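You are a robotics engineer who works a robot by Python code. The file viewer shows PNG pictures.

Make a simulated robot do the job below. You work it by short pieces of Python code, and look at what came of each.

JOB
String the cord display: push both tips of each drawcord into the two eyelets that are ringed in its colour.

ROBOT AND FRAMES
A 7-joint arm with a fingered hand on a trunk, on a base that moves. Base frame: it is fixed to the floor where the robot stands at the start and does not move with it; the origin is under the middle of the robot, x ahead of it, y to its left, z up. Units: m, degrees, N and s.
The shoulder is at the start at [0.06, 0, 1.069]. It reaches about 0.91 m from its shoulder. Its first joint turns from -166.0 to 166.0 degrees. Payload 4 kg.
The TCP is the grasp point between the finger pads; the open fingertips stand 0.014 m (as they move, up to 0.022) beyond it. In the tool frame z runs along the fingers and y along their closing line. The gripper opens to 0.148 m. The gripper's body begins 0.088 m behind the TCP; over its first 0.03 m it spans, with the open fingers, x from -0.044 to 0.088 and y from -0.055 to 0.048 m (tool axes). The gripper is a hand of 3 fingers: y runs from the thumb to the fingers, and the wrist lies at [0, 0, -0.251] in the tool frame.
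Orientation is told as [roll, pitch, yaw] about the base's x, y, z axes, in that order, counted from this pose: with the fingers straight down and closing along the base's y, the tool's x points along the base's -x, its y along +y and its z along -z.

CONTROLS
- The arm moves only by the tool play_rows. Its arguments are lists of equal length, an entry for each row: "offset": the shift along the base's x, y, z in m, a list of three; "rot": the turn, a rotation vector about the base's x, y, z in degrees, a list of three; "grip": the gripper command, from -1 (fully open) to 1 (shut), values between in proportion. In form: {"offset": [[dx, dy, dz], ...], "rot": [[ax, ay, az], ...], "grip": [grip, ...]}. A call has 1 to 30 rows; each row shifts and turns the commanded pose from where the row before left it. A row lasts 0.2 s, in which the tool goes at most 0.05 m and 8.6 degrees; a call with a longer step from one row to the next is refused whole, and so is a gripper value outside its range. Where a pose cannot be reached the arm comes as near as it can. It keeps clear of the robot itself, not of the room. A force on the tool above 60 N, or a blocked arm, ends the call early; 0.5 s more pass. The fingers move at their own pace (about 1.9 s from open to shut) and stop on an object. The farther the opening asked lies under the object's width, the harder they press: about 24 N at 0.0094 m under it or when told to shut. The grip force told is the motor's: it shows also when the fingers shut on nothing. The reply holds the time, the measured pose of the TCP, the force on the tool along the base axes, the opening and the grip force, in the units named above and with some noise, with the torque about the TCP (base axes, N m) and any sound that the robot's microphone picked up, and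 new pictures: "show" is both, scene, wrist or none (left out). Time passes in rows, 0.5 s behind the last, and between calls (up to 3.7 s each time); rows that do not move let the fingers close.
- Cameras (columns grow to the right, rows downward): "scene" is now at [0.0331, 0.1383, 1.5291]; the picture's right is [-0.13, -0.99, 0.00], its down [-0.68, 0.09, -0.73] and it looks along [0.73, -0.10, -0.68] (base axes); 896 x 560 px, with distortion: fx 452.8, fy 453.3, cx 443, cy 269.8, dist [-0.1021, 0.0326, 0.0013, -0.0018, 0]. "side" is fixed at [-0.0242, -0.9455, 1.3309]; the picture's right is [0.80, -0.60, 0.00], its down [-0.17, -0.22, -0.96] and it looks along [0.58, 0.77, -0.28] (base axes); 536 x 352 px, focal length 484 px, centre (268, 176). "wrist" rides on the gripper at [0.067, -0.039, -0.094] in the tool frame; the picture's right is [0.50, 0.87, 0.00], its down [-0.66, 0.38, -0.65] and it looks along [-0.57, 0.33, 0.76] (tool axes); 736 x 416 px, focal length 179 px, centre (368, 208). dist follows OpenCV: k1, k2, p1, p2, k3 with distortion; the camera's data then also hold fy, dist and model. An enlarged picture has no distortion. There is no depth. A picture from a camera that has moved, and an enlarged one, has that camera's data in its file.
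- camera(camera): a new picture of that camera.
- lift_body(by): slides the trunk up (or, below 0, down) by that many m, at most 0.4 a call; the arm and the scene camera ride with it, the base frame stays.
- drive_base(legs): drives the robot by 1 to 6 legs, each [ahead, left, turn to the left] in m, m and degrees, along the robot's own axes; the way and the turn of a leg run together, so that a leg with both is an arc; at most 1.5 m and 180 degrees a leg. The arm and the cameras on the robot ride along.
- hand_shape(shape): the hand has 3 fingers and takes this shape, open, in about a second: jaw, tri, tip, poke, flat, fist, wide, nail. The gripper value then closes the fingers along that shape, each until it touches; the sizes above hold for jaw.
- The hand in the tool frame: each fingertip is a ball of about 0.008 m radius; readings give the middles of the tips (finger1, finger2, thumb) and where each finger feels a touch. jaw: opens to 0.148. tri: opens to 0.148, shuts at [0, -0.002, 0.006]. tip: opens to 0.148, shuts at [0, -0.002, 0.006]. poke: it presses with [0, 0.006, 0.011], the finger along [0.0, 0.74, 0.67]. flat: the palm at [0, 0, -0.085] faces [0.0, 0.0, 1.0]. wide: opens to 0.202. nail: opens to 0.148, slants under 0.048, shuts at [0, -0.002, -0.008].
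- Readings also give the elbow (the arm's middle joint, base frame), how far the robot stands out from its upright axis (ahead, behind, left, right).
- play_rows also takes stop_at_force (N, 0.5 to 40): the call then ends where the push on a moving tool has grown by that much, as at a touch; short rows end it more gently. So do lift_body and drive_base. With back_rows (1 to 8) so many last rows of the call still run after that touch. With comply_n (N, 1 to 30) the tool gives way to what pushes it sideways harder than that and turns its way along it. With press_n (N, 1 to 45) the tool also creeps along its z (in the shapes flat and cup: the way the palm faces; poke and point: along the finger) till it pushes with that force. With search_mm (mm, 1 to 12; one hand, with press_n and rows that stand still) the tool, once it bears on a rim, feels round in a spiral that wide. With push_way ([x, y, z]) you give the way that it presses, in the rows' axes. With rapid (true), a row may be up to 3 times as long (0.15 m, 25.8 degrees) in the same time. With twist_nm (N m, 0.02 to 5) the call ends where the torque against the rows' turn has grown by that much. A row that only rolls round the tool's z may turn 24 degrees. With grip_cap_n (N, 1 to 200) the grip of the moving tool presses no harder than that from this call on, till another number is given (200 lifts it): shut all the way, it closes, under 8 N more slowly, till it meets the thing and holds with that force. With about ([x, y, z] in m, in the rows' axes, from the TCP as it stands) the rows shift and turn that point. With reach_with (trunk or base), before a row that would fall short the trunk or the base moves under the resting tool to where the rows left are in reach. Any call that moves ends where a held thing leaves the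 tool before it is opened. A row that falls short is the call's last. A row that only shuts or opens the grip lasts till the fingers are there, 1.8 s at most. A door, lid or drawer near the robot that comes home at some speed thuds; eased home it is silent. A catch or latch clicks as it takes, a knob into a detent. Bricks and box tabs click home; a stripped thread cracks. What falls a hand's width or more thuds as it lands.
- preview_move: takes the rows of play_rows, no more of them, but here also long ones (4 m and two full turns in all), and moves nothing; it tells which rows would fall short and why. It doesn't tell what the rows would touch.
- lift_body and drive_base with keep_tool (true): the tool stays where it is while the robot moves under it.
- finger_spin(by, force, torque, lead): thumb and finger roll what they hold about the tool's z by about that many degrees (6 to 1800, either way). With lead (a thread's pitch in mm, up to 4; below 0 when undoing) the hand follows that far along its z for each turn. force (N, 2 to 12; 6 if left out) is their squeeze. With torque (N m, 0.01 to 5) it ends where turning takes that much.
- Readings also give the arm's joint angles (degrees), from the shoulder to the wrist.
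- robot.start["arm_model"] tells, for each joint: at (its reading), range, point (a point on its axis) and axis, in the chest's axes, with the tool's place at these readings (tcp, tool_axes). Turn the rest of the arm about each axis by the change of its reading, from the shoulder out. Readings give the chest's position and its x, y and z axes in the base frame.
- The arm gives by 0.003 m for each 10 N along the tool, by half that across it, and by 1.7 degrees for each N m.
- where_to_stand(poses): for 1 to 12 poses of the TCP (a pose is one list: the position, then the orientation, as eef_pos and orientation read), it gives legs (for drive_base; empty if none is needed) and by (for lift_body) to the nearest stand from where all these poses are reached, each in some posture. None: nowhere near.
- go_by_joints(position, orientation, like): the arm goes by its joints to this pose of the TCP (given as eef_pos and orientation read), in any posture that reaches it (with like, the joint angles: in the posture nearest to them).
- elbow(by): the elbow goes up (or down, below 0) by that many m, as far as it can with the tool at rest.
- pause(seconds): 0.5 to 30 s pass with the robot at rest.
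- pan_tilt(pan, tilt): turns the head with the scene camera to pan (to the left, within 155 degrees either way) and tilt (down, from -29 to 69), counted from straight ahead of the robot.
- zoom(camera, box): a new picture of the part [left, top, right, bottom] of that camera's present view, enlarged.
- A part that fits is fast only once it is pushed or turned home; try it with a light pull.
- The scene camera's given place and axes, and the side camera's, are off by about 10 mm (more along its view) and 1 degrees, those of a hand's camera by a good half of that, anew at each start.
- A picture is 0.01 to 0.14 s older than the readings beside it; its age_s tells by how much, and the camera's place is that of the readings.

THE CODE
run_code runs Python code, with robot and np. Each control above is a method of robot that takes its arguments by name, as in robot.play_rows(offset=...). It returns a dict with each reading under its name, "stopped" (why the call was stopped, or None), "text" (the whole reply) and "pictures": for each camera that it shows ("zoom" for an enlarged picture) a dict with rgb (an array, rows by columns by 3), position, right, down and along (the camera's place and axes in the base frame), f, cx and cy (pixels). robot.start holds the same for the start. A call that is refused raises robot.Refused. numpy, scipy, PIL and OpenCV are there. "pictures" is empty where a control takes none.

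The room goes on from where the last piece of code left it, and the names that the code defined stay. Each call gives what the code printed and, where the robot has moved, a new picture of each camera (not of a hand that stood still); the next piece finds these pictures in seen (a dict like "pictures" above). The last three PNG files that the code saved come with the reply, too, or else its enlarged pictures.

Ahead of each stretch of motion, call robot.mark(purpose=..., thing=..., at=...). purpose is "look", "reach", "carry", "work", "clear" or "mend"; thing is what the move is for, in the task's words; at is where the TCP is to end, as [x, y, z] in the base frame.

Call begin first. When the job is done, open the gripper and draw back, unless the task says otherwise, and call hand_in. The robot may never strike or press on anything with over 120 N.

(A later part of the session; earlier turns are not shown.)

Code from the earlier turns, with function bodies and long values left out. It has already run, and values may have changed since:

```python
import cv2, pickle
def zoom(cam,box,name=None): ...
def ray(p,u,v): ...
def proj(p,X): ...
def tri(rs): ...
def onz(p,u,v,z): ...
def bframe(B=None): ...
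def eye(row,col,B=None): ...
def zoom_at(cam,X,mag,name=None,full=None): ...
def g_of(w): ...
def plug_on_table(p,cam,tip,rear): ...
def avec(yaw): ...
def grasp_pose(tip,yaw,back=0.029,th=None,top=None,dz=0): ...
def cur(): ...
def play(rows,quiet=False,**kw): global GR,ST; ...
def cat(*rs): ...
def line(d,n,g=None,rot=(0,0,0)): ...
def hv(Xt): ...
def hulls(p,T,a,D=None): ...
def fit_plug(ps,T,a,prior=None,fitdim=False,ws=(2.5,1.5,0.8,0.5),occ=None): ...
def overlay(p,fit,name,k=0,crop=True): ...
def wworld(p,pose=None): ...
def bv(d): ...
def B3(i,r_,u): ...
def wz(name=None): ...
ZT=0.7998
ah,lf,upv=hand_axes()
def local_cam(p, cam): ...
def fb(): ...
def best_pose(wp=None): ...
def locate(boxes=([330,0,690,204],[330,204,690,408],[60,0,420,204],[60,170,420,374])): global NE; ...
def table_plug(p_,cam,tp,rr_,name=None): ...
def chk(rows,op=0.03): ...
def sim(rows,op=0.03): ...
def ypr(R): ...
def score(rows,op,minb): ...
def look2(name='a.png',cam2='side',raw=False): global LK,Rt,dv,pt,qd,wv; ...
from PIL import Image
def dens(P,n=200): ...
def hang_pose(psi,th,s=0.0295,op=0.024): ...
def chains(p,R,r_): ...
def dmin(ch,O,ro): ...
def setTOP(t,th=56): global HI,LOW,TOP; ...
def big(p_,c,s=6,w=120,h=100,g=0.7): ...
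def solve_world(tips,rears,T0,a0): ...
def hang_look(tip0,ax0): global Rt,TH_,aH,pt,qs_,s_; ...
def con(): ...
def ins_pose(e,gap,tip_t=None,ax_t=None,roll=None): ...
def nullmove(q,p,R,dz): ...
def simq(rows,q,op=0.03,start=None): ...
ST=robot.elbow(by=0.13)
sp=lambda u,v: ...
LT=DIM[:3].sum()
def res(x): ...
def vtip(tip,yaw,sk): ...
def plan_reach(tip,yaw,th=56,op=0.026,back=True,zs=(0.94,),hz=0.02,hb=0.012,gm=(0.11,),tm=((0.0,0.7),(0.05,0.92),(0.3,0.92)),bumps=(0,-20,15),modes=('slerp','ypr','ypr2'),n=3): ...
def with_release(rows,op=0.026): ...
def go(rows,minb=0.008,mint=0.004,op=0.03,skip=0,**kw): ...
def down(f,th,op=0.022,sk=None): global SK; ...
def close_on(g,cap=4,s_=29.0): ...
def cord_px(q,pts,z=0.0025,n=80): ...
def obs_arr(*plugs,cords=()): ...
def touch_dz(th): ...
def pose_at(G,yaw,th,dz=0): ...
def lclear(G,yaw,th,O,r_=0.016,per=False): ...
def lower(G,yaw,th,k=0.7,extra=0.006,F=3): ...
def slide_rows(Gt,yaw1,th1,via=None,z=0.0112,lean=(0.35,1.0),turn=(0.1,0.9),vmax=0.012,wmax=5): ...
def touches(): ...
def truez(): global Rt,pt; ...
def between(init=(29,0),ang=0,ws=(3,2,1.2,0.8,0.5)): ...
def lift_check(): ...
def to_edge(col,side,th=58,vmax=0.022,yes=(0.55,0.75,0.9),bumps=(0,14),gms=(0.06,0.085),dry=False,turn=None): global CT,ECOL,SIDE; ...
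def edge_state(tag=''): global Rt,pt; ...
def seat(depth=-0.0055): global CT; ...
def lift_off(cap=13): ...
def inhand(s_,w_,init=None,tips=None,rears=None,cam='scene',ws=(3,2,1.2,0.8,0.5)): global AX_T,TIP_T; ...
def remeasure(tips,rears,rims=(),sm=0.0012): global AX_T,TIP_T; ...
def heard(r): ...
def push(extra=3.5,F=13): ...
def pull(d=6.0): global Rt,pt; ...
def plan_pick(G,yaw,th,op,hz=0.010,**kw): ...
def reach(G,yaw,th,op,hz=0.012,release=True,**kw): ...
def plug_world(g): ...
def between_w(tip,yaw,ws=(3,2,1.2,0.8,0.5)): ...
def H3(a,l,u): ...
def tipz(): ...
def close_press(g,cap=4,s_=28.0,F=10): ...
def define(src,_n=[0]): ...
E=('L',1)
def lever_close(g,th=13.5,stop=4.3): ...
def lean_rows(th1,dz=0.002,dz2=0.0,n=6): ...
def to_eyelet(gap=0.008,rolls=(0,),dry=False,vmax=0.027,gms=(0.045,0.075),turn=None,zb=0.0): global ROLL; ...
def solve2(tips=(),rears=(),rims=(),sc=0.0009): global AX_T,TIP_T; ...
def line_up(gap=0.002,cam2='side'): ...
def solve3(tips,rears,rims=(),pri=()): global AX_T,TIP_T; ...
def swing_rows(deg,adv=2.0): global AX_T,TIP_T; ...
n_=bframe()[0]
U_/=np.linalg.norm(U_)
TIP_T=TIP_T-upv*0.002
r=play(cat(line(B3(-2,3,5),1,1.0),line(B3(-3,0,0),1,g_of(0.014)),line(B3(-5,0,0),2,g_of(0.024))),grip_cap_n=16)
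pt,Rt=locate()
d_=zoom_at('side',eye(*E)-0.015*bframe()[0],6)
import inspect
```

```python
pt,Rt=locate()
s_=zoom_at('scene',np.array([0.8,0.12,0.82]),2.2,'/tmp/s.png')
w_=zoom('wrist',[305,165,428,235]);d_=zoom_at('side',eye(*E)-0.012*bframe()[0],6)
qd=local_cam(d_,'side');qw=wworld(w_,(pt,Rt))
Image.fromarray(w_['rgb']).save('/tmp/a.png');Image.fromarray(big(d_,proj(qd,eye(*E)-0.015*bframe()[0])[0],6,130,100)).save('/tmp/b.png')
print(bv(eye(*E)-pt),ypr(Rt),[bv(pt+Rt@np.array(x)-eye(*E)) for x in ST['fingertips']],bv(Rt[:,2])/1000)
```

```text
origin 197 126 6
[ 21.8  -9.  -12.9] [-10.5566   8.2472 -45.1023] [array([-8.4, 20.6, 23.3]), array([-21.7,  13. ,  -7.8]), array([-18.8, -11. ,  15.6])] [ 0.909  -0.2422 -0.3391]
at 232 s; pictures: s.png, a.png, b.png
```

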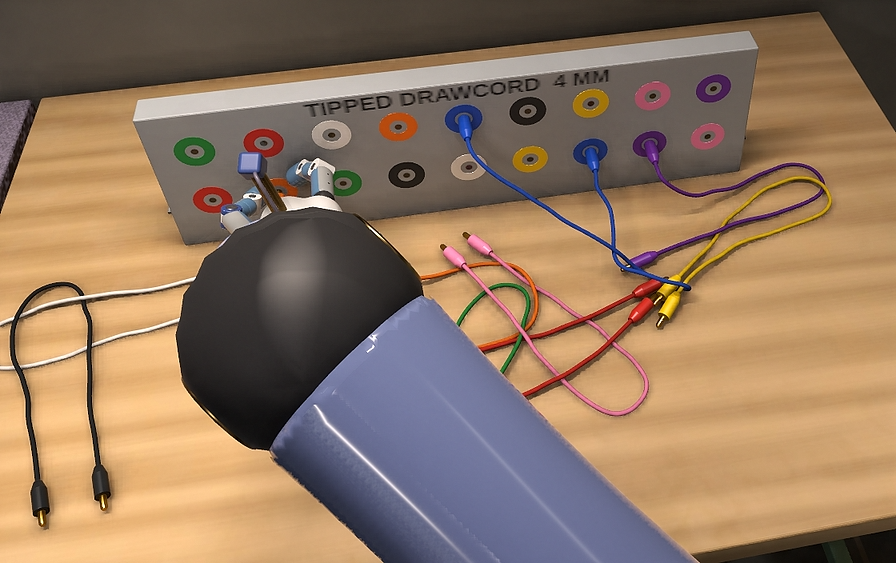

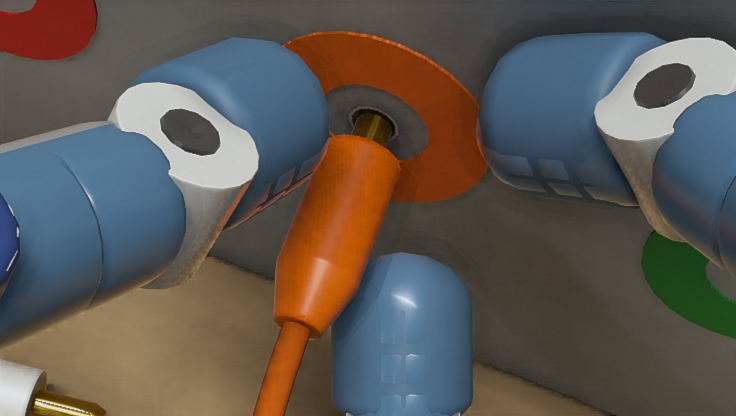

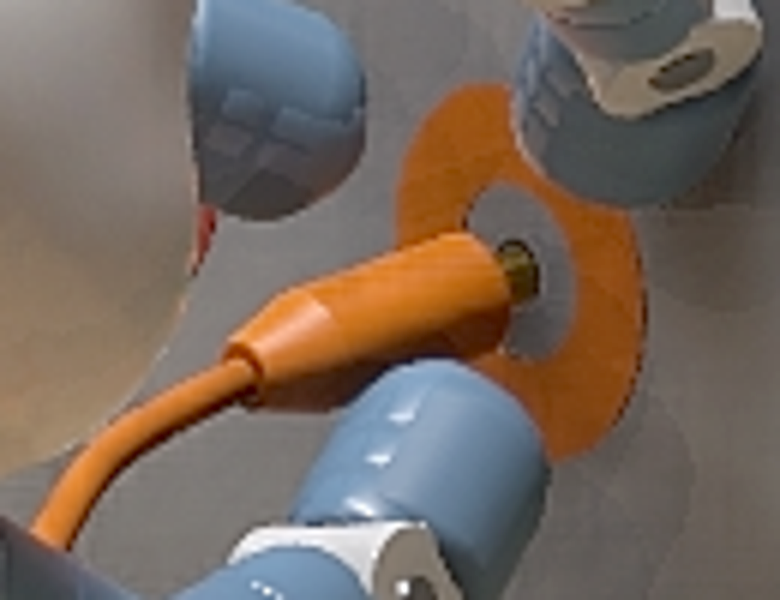

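```python
n_,rv_,u_=bframe()
rear,res=tri([ray(qw,297,325),ray(qd,197+243/6,126+372/6)]);print('rear',bv(rear-eye(*E)),res)
a0=eye(*E)-rear;L=np.linalg.norm(a0);a0/=L;T0=rear+a0*LT;print('L',L,bv(T0-eye(*E)),bv(a0)/1000)
def prior(T,a): return list(np.cross(eye(*E)-T,a)/0.0005)
f=fit_plug([qd,qw],T0,a0,prior=prior,ws=(2,1.2,0.8,0.5));print(bv(f['T']-eye(*E)),bv(f['a'])/1000,f['n'],f['inl'])
Image.fromarray(np.hstack([cv2.resize(overlay(q,f,None,k),(600,400)) for k,q in enumerate((qd,qw))])).save('/tmp/a.png')
```

```text
rear [-33.9   1.   -2.6] [np.float64(5.126687149245767e-05), np.float64(5.126687149226116e-05)]
L 0.03403821437446027 [ 5.3 -0.2  0.4] [ 0.9967 -0.0308  0.0755]
[5.5 0.1 0.6] [ 0.9967 -0.0302  0.0748] 197 126
at 232 s; pictures: a.png
```

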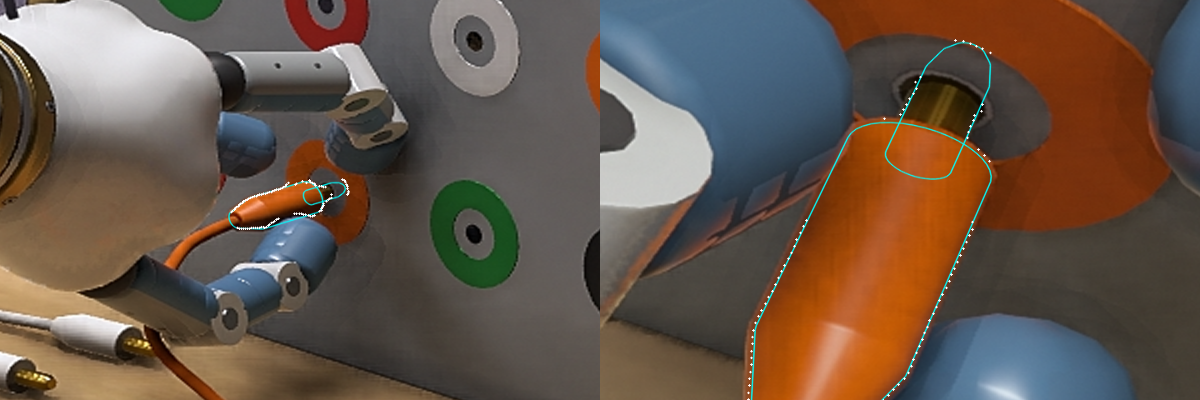

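```python
define('''
def regrip(T,a,s=28.5,off=16,cap=13,dry=False):
    global TIP_T,AX_T
    p,R=cur();z=Rt[:,2];ang=np.degrees(np.arccos(z@a));k=np.cross(z,a);k/=np.linalg.norm(k);dR=rod(k,np.radians(max(0,ang-off)))
    R2=dR@Rt;G_=T-a*s/1000;c=np.array([0,0,0.006]);p2=G_-R2@c
    rows=mkrows([(p+(p2-pt),dR@R)],grip=g_of(0.017),vmax=0.007,wmax=4,gspan=(0.5,1))
    rows=cat(rows,line([0,0,0],1,g_of(0.011)),line([0,0,0],1,1.0))
    if dry:chk(rows,0.016);return
    robot.mark(purpose='reach',thing=COL+' drawcord tip, standing in its eyelet',at=p2.tolist())
    go(rows,minb=-0.002,op=0.016,grip_cap_n=cap);TIP_T,AX_T=R2.T@(T-p2),R2.T@a;con();print('  force',fb());look2('/tmp/a.png')
''')
regrip(f['T'],f['a'],dry=True)
```

```text
rows 6 clear board 0.002 table 0.010 ik True min|q6| 41 end [-55, 67, -23, 93, 36, -51, 112]
at 232 s; pictures: none, as the robot has not moved
```

```python
regrip(f['T'],f['a'],off=23,dry=True)
regrip(f['T'],f['a'],off=23)
```

```text
rows 6 clear board 0.001 table 0.015 ik True min|q6| 40 end [-52, 63, -22, 95, 27, -44, 115]
  rows 6 clear board 0.001 table 0.015 ik True min|q6| 40 end [-52, 63, -22, 95, 27, -44, 115]
t 234.5 tcp [0.8625, 0.2824, 0.8583] F [-0.2, -1.1, 1.8] grip 0.0157 10.5 q [-52, 63, -21, 95, 27, -45, 114]
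  centres [[11.4, -0.2, 16.4], [0.6, -9.5, 3.8], [-0.4, 12.0, 2.6]] contacts [[11.1, 0.9, 10.4], [2.0, -3.5, 4.7], [1.4, 7.6, 5.2]]
  force [0.4 1.3 0.9]
hole - tip [-4.8 -1.   0.4] axis [ 0.9967 -0.028   0.0757] cmd-true [ 0.4 -1.5 -0.1]
at 235 s; pictures: scene, wrist, side, a.png
```

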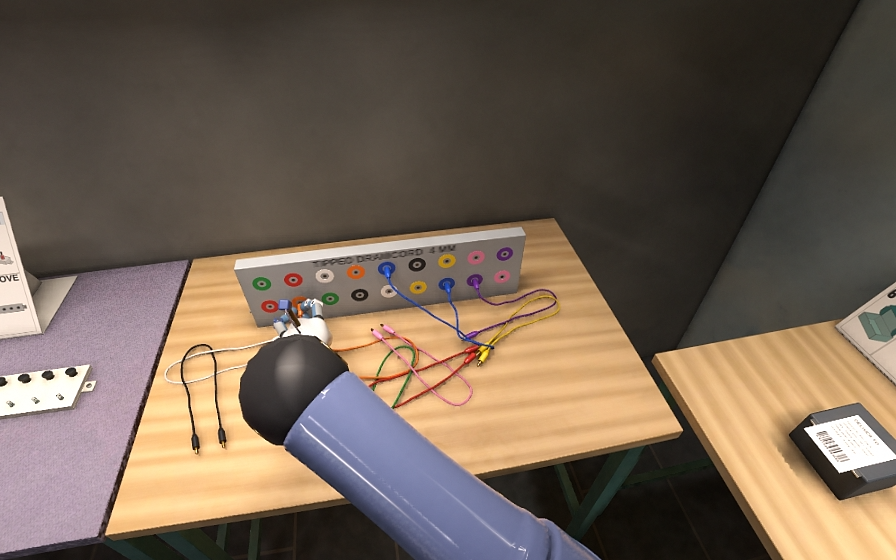

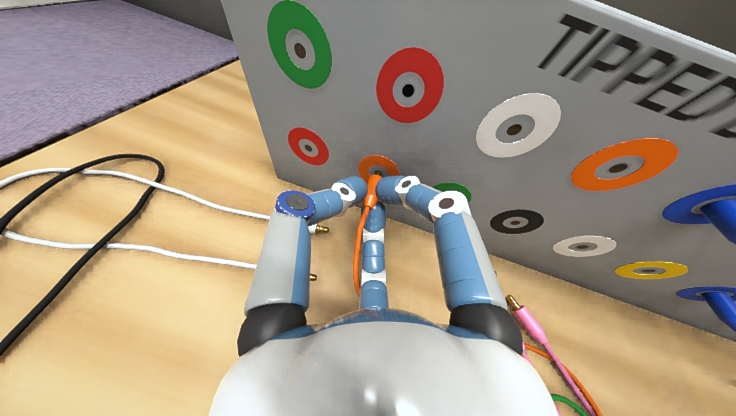

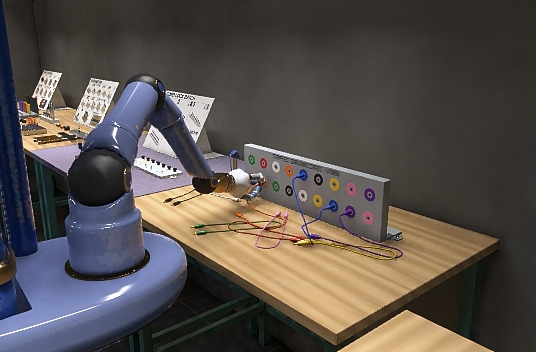

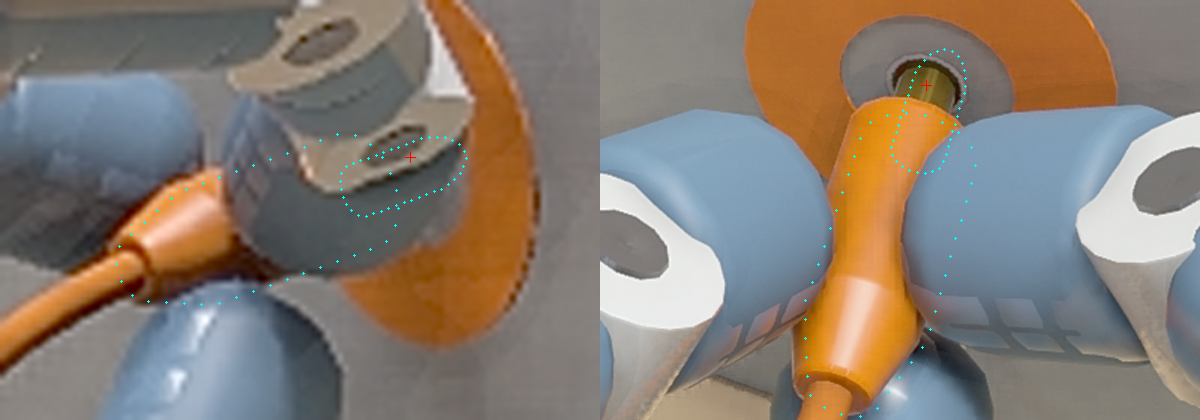

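```python
robot.mark(purpose='work',thing='orange drawcord tip into its eyelet',at=(cur()[0]+B3(9,0,0)).tolist())
r=play(cat(line(B3(1.5,0,0.7),1),line(B3(9.5,0,0.5),4)),stop_at_force=13);con();print(fb(),heard(r));look2('/tmp/a.png')
```

```text
t 236.0 tcp [0.8706, 0.2834, 0.8611] F [-8.4, -3.2, 0.6] grip 0.0159 12.8 q [-51, 63, -21, 94, 26, -43, 114] heard: snap
  centres [[9.3, -0.2, 16.4], [0.6, -9.5, 3.8], [-0.4, 12.0, 2.6]] contacts [[10.1, 1.3, 10.8], [0.6, -3.8, 5.9], [0.7, 6.6, 3.4]]
[-8.6  2.7  0.6] ['heard: snap']
hole - tip [-12.9  -0.2  -2.4] axis [ 0.9968 -0.0283  0.0752] cmd-true [ 3.2 -0.8 -1.7]
at 236 s; pictures: scene, wrist, side, a.png
```

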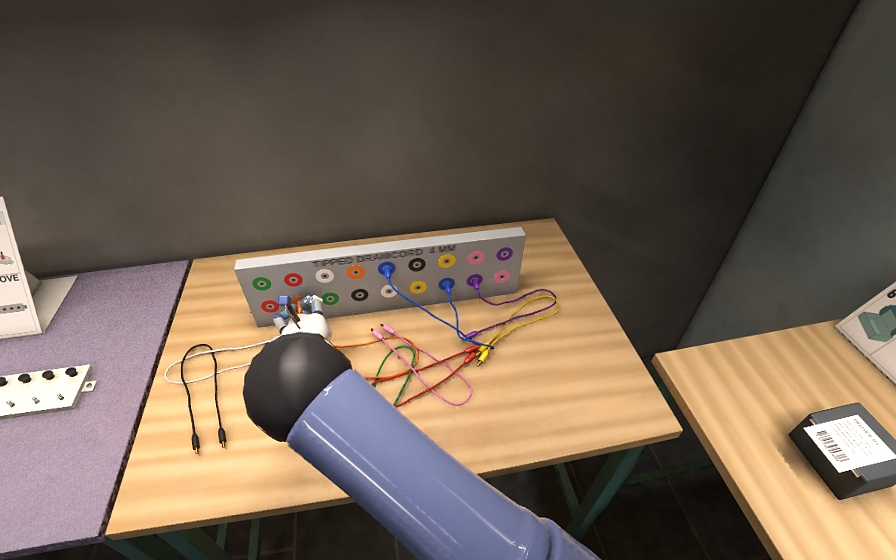

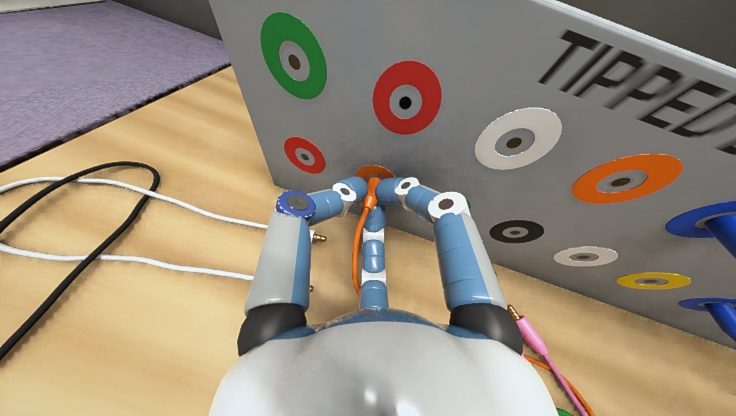

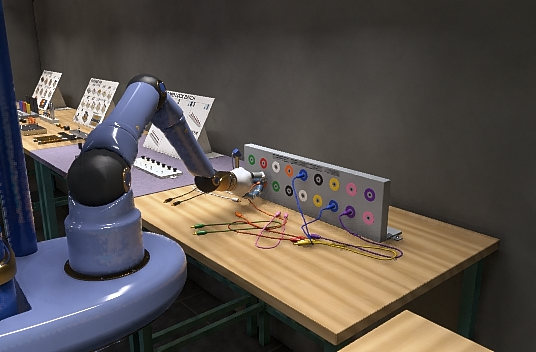

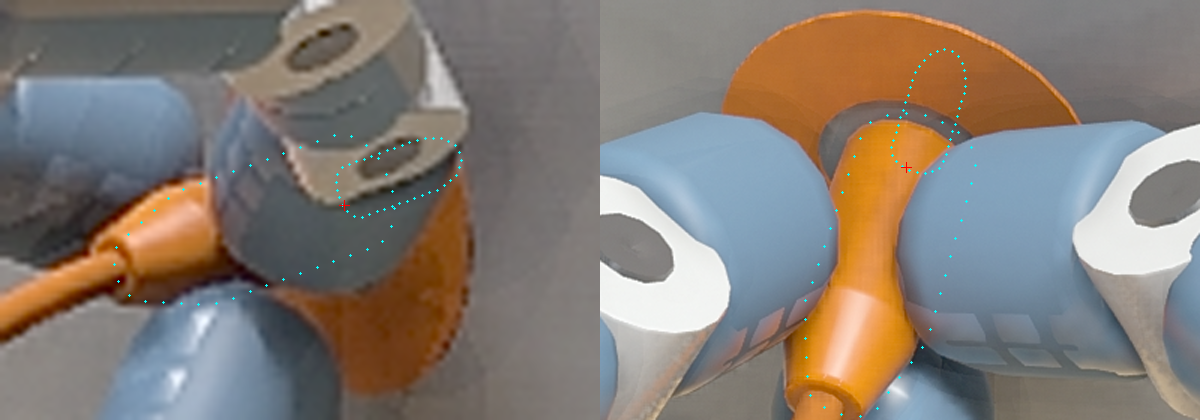

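```python
pull(5.5)
d_=zoom('side',[185,185,305,264],'/tmp/a.png')
```

```text
t 236.7 tcp [0.8701, 0.283, 0.8606] F [0.3, -1.8, 2.3] grip 0.0155 13.0 q [-52, 64, -22, 94, 27, -44, 115]
  pull 0.2 N, hole-tip [-12.1  -0.3  -2. ]
4 done
at 237 s; pictures: scene, wrist, side, a.png
```

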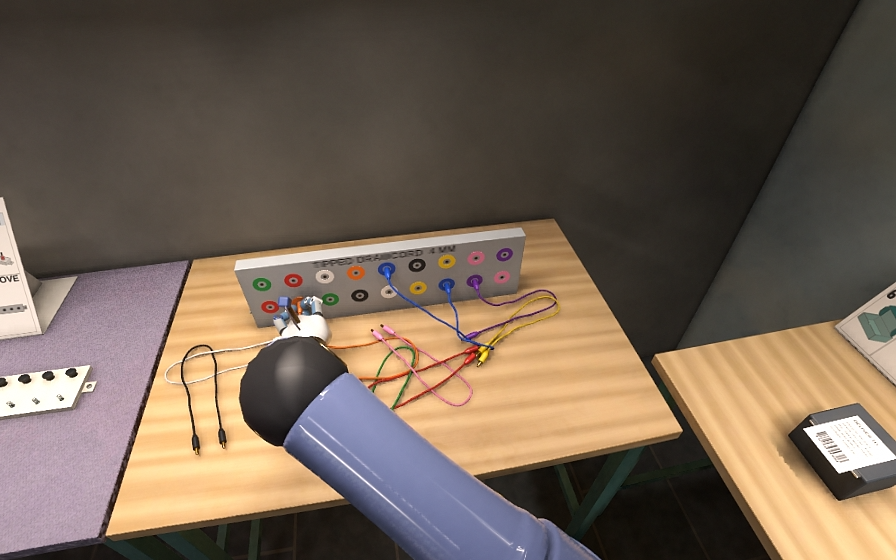

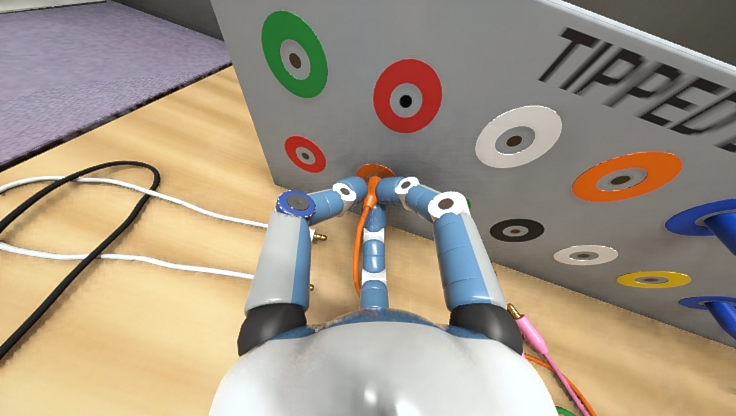

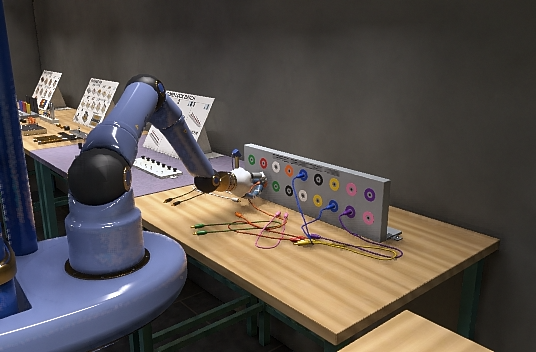

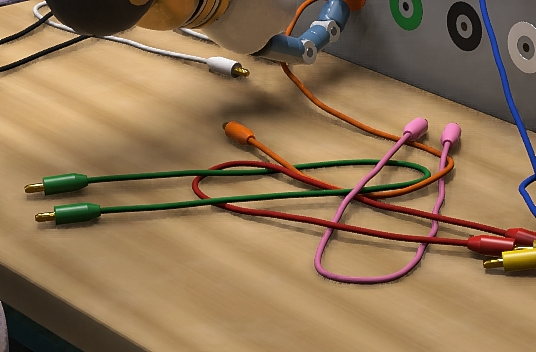

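```python
r=play(cat(line(B3(-2,0,0),1),line([0,0,0],1)));pt,Rt=locate();print(fb(),bv(eye(*E)-pt-Rt@TIP_T))
d_=zoom('side',[215,200,304,258]);Image.fromarray(d_['rgb']).resize((1340,880),Image.BICUBIC).save('/tmp/a.png')
s_=zoom('scene',[345,320,494,413],'/tmp/b.png')
```

```text
t 237.1 tcp [0.8676, 0.2824, 0.8603] F [5.6, -0.9, 0.3] grip 0.0154 13.7 q [-52, 63, -22, 94, 27, -44, 115]
[5.5 1.2 0.3] [-11.5  -0.3  -1.8]
at 237 s; pictures: scene, wrist, side, a.png, b.png
```

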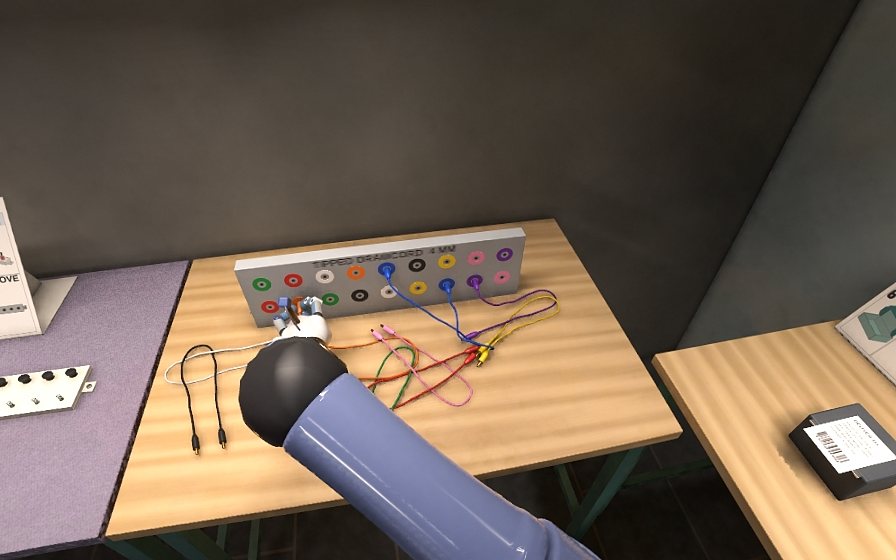

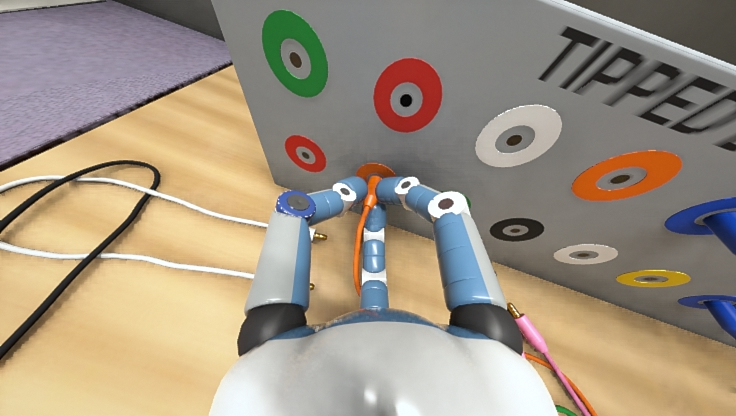

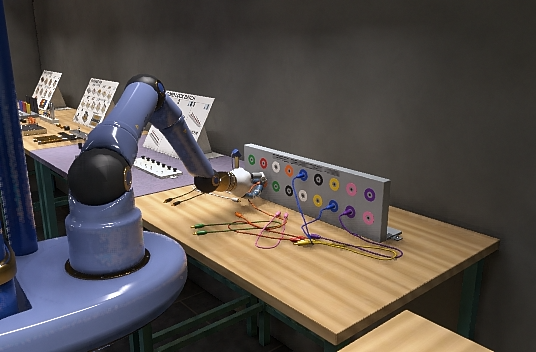

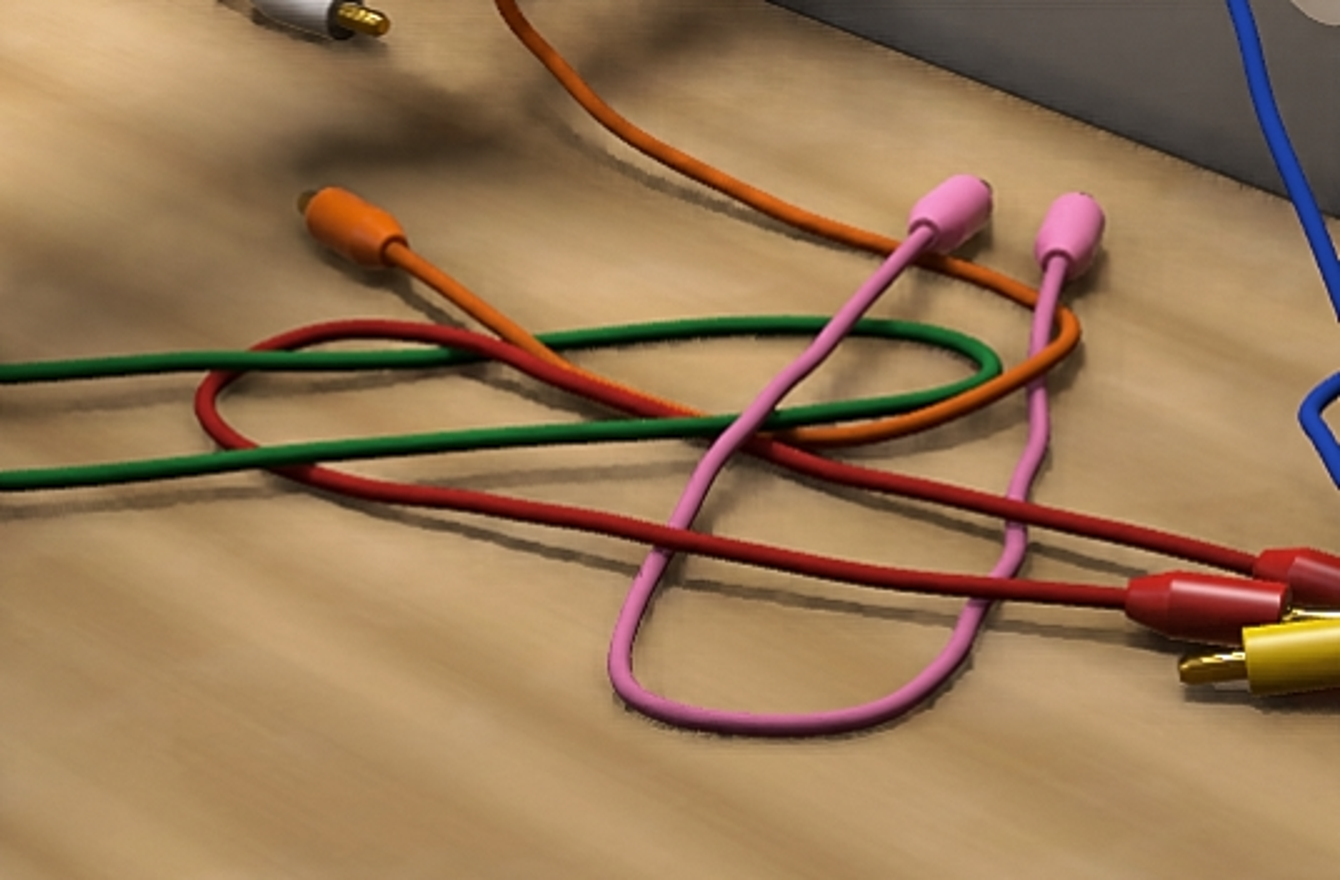

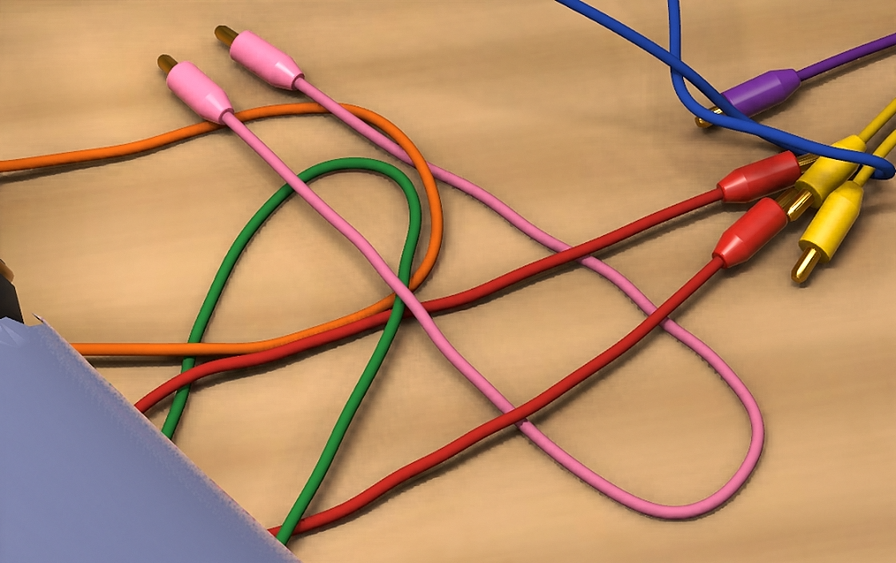

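```python
s_=zoom('scene',[400,305,549,398]);qs=local_cam(s_,'scene')
Image.fromarray(big(s_,(450,300),3,400,280)).save('/tmp/a.png')
d_=zoom('side',[265,210,354,268]);qd=local_cam(d_,'side');Image.fromarray(d_['rgb']).resize((1072,704),Image.BICUBIC).save('/tmp/b.png')
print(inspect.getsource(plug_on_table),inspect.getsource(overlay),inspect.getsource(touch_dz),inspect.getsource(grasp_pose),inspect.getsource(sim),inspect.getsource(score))
```

```text
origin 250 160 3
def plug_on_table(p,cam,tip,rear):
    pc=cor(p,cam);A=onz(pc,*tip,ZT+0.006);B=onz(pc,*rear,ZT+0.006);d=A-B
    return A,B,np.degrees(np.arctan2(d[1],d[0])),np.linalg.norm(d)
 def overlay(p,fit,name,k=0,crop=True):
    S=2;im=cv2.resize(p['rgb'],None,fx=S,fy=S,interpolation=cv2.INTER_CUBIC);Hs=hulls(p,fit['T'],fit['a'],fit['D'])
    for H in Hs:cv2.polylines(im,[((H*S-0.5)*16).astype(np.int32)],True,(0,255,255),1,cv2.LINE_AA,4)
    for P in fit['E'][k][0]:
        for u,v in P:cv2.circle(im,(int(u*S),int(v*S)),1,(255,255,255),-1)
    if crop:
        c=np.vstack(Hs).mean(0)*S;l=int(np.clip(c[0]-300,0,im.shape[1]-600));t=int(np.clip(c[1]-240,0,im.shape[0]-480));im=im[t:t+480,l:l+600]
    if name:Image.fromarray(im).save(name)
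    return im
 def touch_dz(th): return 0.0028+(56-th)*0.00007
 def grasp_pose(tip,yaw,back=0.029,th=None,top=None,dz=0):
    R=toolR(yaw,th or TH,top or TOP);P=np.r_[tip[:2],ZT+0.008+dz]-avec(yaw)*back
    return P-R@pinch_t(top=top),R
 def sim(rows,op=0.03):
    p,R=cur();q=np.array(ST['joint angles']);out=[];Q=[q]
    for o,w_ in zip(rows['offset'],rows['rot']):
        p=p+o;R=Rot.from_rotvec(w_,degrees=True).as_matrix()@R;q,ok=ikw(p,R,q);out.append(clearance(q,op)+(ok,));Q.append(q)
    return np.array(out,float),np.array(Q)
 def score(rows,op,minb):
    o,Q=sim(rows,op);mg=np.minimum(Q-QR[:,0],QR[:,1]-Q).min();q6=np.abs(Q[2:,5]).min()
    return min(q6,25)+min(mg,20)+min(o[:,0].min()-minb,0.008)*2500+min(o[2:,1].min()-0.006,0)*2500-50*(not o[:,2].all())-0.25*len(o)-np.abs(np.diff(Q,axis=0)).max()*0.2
at 237 s; pictures: a.png, b.png
```

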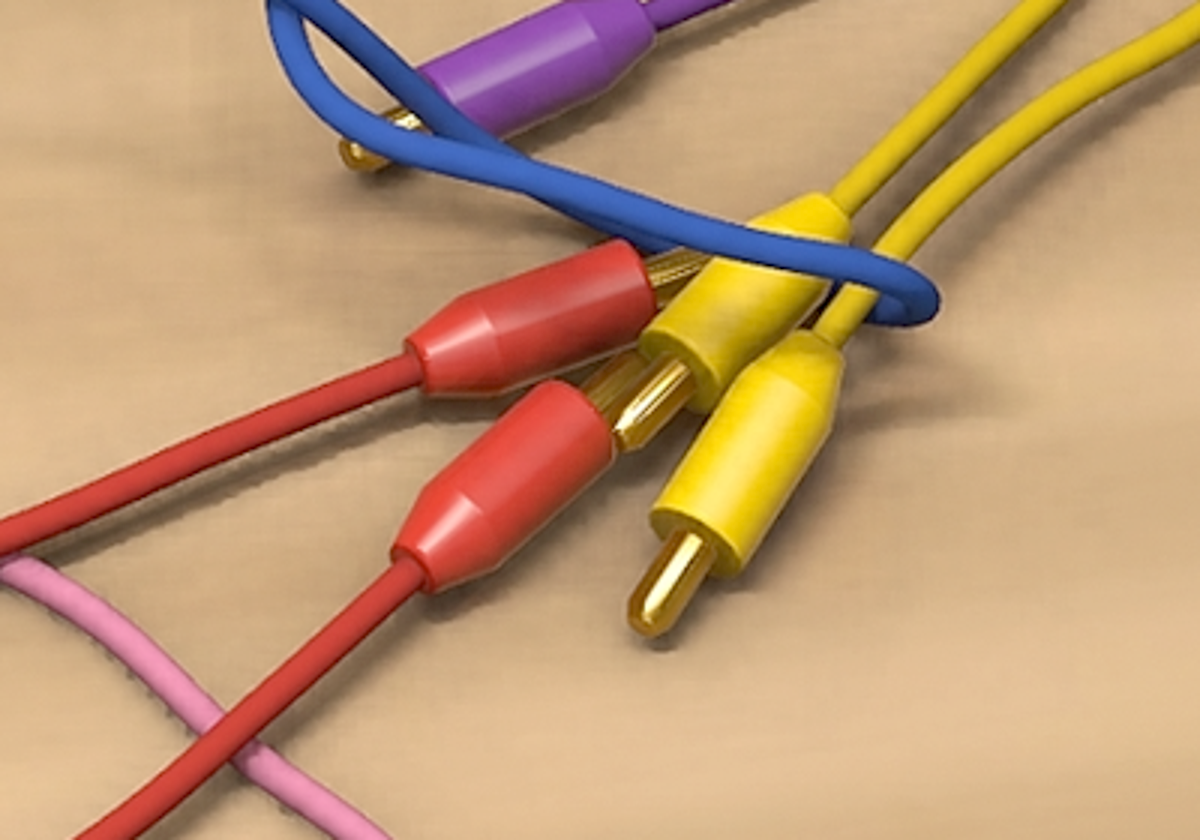

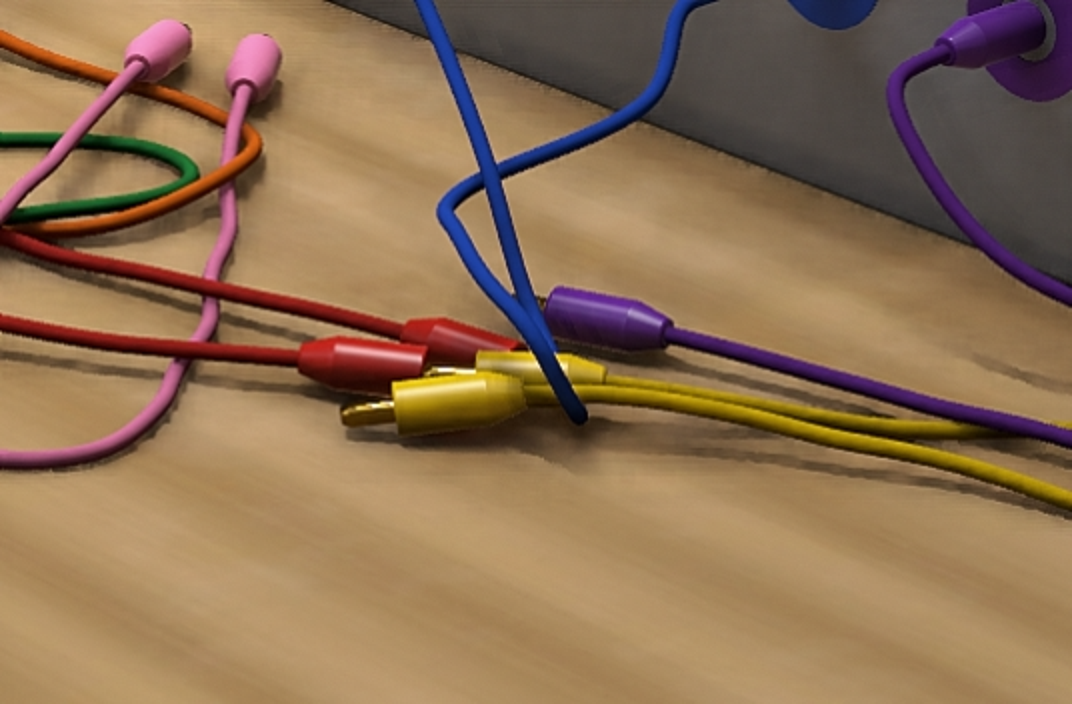

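```python
def S3(u,v):return (250+u/3,160+v/3)
def D2(u,v):return (u/2,v/2)
for n,a,b in [('redL rear',(408,570),(300,357)),('redU rear',(413,366),(402,328)),('yb tip',(643,630),(342,413)),('yb rear',(825,340),(524,391)),('ya rear',(838,205),(604,372)),('pur rear',(650,15),(668,333))]:
    X,e=tri([ray(qs,*S3(*a)),ray(qd,*D2(*b))]);print(n,X.round(4),'h %.1f'%((X[2]-ZT)*1000),np.round(np.array(e)*1000,1),onz(qs,*S3(*a),ZT+0.0056).round(4))
COL='red'
RL=table_plug(s_,'scene',S3(655,355),S3(408,570));RU=table_plug(s_,'scene',S3(730,250),S3(413,366))
print(onz(qs,*S3(622,445),ZT+0.006),onz(qs,*S3(345,158),ZT+0.0056),onz(qs,*S3(240,740),ZT+0.005),onz(qs,*S3(0,555),ZT+0.005))
Image.fromarray(np.zeros((8,8,3),'uint8')).save('/tmp/a.png')
```

```text
redL rear [ 0.7388 -0.037   0.807 ] h 7.2 [0. 0.] [ 0.7399 -0.0372  0.8054]
redU rear [ 0.7645 -0.0416  0.8089] h 9.1 [0.1 0.1] [ 0.7673 -0.0422  0.8054]
yb tip [ 0.7299 -0.0617  0.8047] h 4.9 [0.3 0.3] [ 0.729  -0.0614  0.8054]
yb rear [ 0.7602 -0.0874  0.8113] h 11.5 [0.5 0.5] [ 0.7652 -0.0889  0.8054]
ya rear [ 0.7784 -0.0925  0.8124] h 12.6 [0.1 0.1] [ 0.7839 -0.0941  0.8054]
pur rear [ 0.812  -0.0773  0.8077] h 7.9 [0.3 0.3] [ 0.8143 -0.0779  0.8054]
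red [ 0.765  -0.0686  0.8054] yaw -51.6 (click -51.6, len 41.1) 133 96
red [ 0.7788 -0.0799  0.8053] yaw -73.1 (click -73.0, len 40.2) 121 73
[ 0.7534 -0.0635  0.8058] [ 0.7976 -0.0391  0.8054] [ 0.7206 -0.0158  0.8048] [0.7479 0.007  0.8048]
at 237 s; pictures: a.png
```

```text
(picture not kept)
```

```python
COL='red';tipR,yR=RL
G=tipR-0.0435*avec(yR)
rows,pg=plan_pick(G,yR,42,0.018,hz=0.014,back=True,n=3,zs=(0.90,0.94))
o=chk(with_release(rows,0.018),0.018);print(o[:,:2].T.round(3))
```

```text
plan 55.0 ('ypr', 0.9, 0.11, 0.0, 0.7, 15) [-44.  45. -26. 113. 122. -27.  12.] 14 27.0 [0.051 0.014]
  plan 54.2 ('ypr', 0.94, 0.11, 0.0, 0.7, 15) [-47.  46. -29. 113. 126. -25.   9.] 15 25.0 [0.048 0.014]
  plan 49.2 ('ypr', 0.94, 0.11, 0.05, 0.92, 15) [-48.  47. -31. 113. 128. -24.   7.] 15 21.0 [0.048 0.014]
  rows 15 clear board 0.005 table 0.014 ik True min|q6| 27 end [-44, 45, -26, 113, 122, -27, 12]
[[0.005 0.024 0.051 0.069 0.081 0.086 0.071 0.063 0.068 0.078 0.093 0.1   0.107 0.093 0.089]
 [0.016 0.021 0.037 0.048 0.058 0.063 0.068 0.071 0.074 0.077 0.078 0.078 0.068 0.031 0.014]]
at 237 s; pictures: none, as the robot has not moved
```

```python
rows=with_release(rows,0.018);N=len(rows['grip']);rows['grip']=rows['grip'][:2]+[g_of(0.024)]*(N-6)+[g_of(0.02),g_of(0.016),g_of(0.016),g_of(0.016)]
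robot.mark(purpose='reach',thing='red drawcord, behind its front tip',at=pg.tolist())
go(rows,minb=0.004,op=0.018,skip=1,grip_cap_n=4);E=('U',1);truez()
w_=wz('/tmp/a.png');s_=zoom('scene',[380,305,529,398],'/tmp/b.png')
```

```text
rows 15 clear board 0.005 table 0.014 ik True min|q6| 27 end [-44, 45, -26, 113, 122, -27, 12]
t 240.6 tcp [0.7394, -0.0387, 0.8348] F [0.8, 0.3, -0.8] grip 0.0167 0.1 q [-42, 44, -24, 114, 119, -28, 14]
  only 0 eyelets
  true z of tips [41.5, 26.3, 26.3] contacts [] cmd-true [ 0.8  1.6 -0.8]
at 241 s; pictures: scene, wrist, side, a.png, b.png
```

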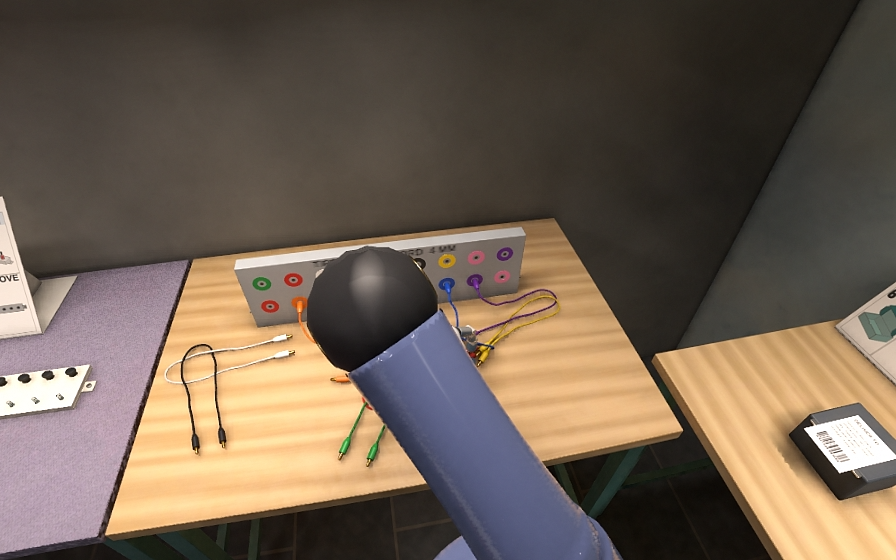

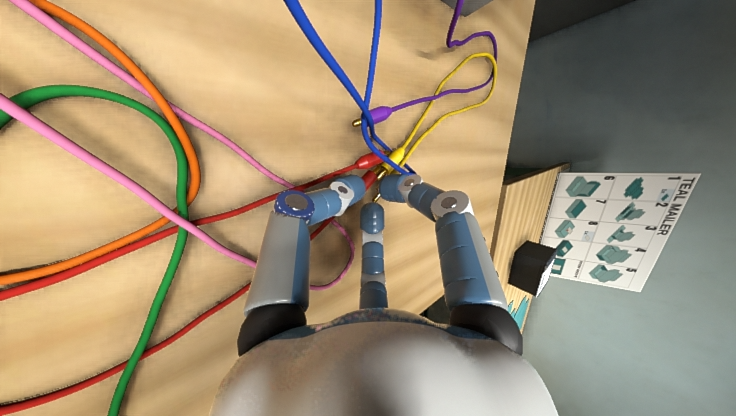

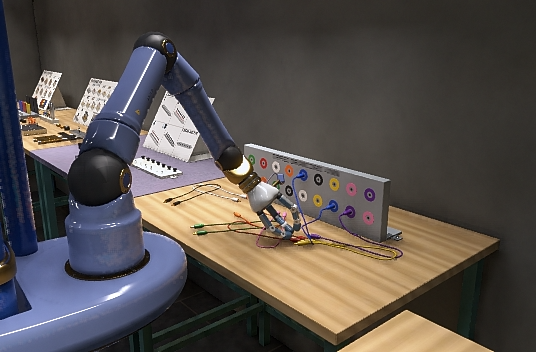

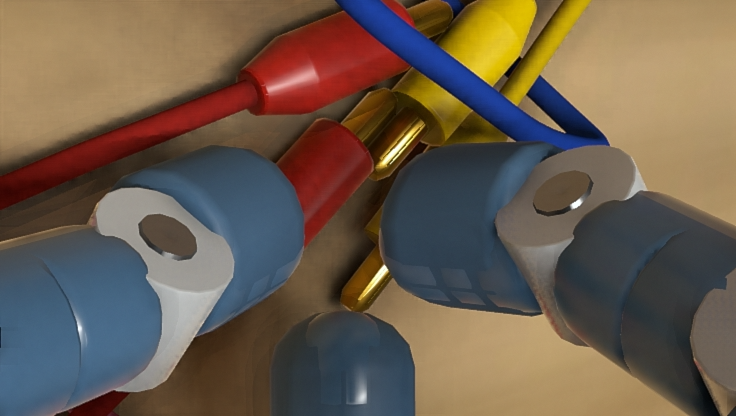

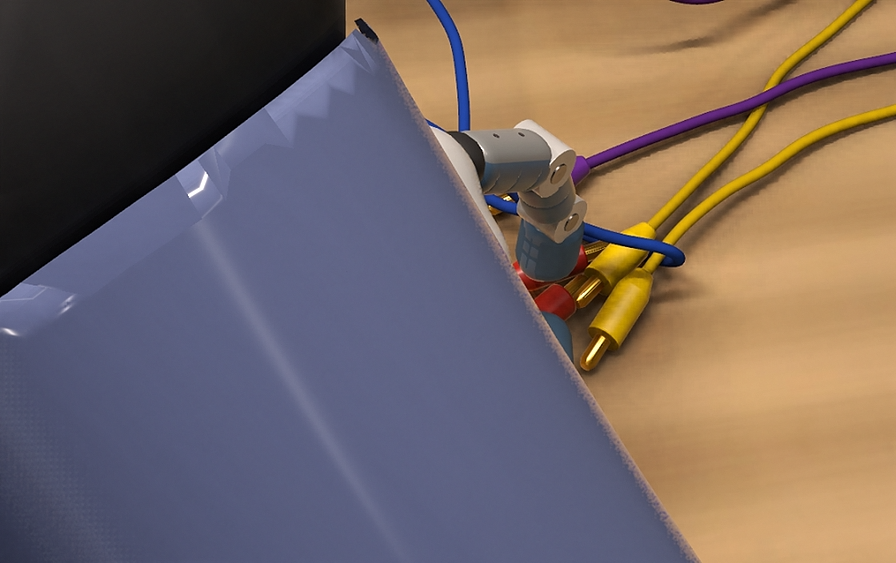

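```python
qw=wworld(w_,(pt,Rt));im=w_['rgb'].copy()
def drawplug(im,q,T,a,c=(0,255,255)):
    for H in hulls(q,T,a):cv2.polylines(im,[(H*16).astype(np.int32)],True,c,1,cv2.LINE_AA,4)
drawplug(im,qw,RL[0],avec(RL[1]));rU=np.array([0.7645,-0.0416,0.8089]);a=RU[0]-rU;a/=np.linalg.norm(a);drawplug(im,qw,rU+a*LT,a)
a=np.array([0.7299,-0.0617,0.8047])-[0.7602,-0.0874,0.8113];a/=np.linalg.norm(a);drawplug(im,qw,np.array([0.7299,-0.0617,0.8047]),a)
Image.fromarray(im).save('/tmp/a.png')
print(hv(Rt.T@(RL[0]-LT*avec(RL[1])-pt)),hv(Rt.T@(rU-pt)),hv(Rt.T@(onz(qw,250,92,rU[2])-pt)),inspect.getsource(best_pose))
```

```text
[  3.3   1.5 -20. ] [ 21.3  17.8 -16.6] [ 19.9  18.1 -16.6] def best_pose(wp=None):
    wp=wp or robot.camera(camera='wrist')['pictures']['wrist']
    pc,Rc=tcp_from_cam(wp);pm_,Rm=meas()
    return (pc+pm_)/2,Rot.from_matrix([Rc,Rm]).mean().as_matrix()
at 241 s; pictures: a.png
```

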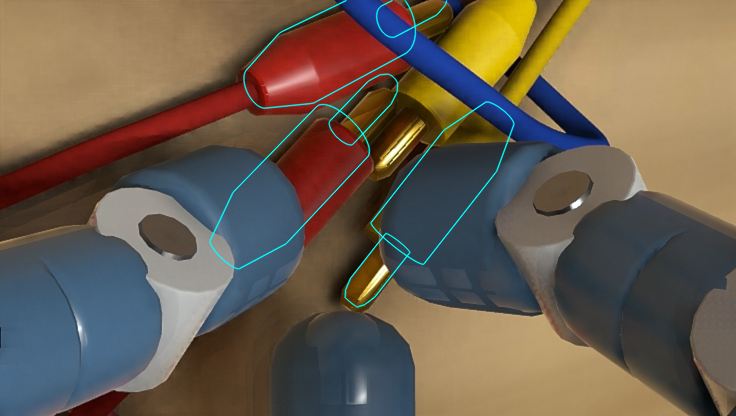

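```python
robot.mark(purpose='reach',thing='red drawcord, behind its front tip',at=(cur()[0]+H3(-2,1,-17)).tolist())
r=play(cat(line(H3(-2,1,-10),2,g_of(0.015)),line(H3(0,0,-7),2,g_of(0.015)),line([0,0,0],1,g_of(0.004))),grip_cap_n=5);con();truez();w_=wz('/tmp/a.png')
```

```text
t 242.4 tcp [0.74, -0.0348, 0.8172] F [-1.1, 0.2, 1.4] grip 0.0095 3.3 q [-43, 47, -25, 113, 118, -27, 17]
  centres [[9.9, -0.2, 12.2], [2.4, -8.2, 4.7], [1.3, 9.5, 2.8]] contacts [[5.0, -2.9, 4.8], [3.0, 4.6, -0.7]]
  only 0 eyelets
  true z of tips [20.4, 12.9, 11.1] contacts [13.0, 7.6] cmd-true [-1.2  0.4 -0.5]
at 242 s; pictures: scene, wrist, side, a.png
```

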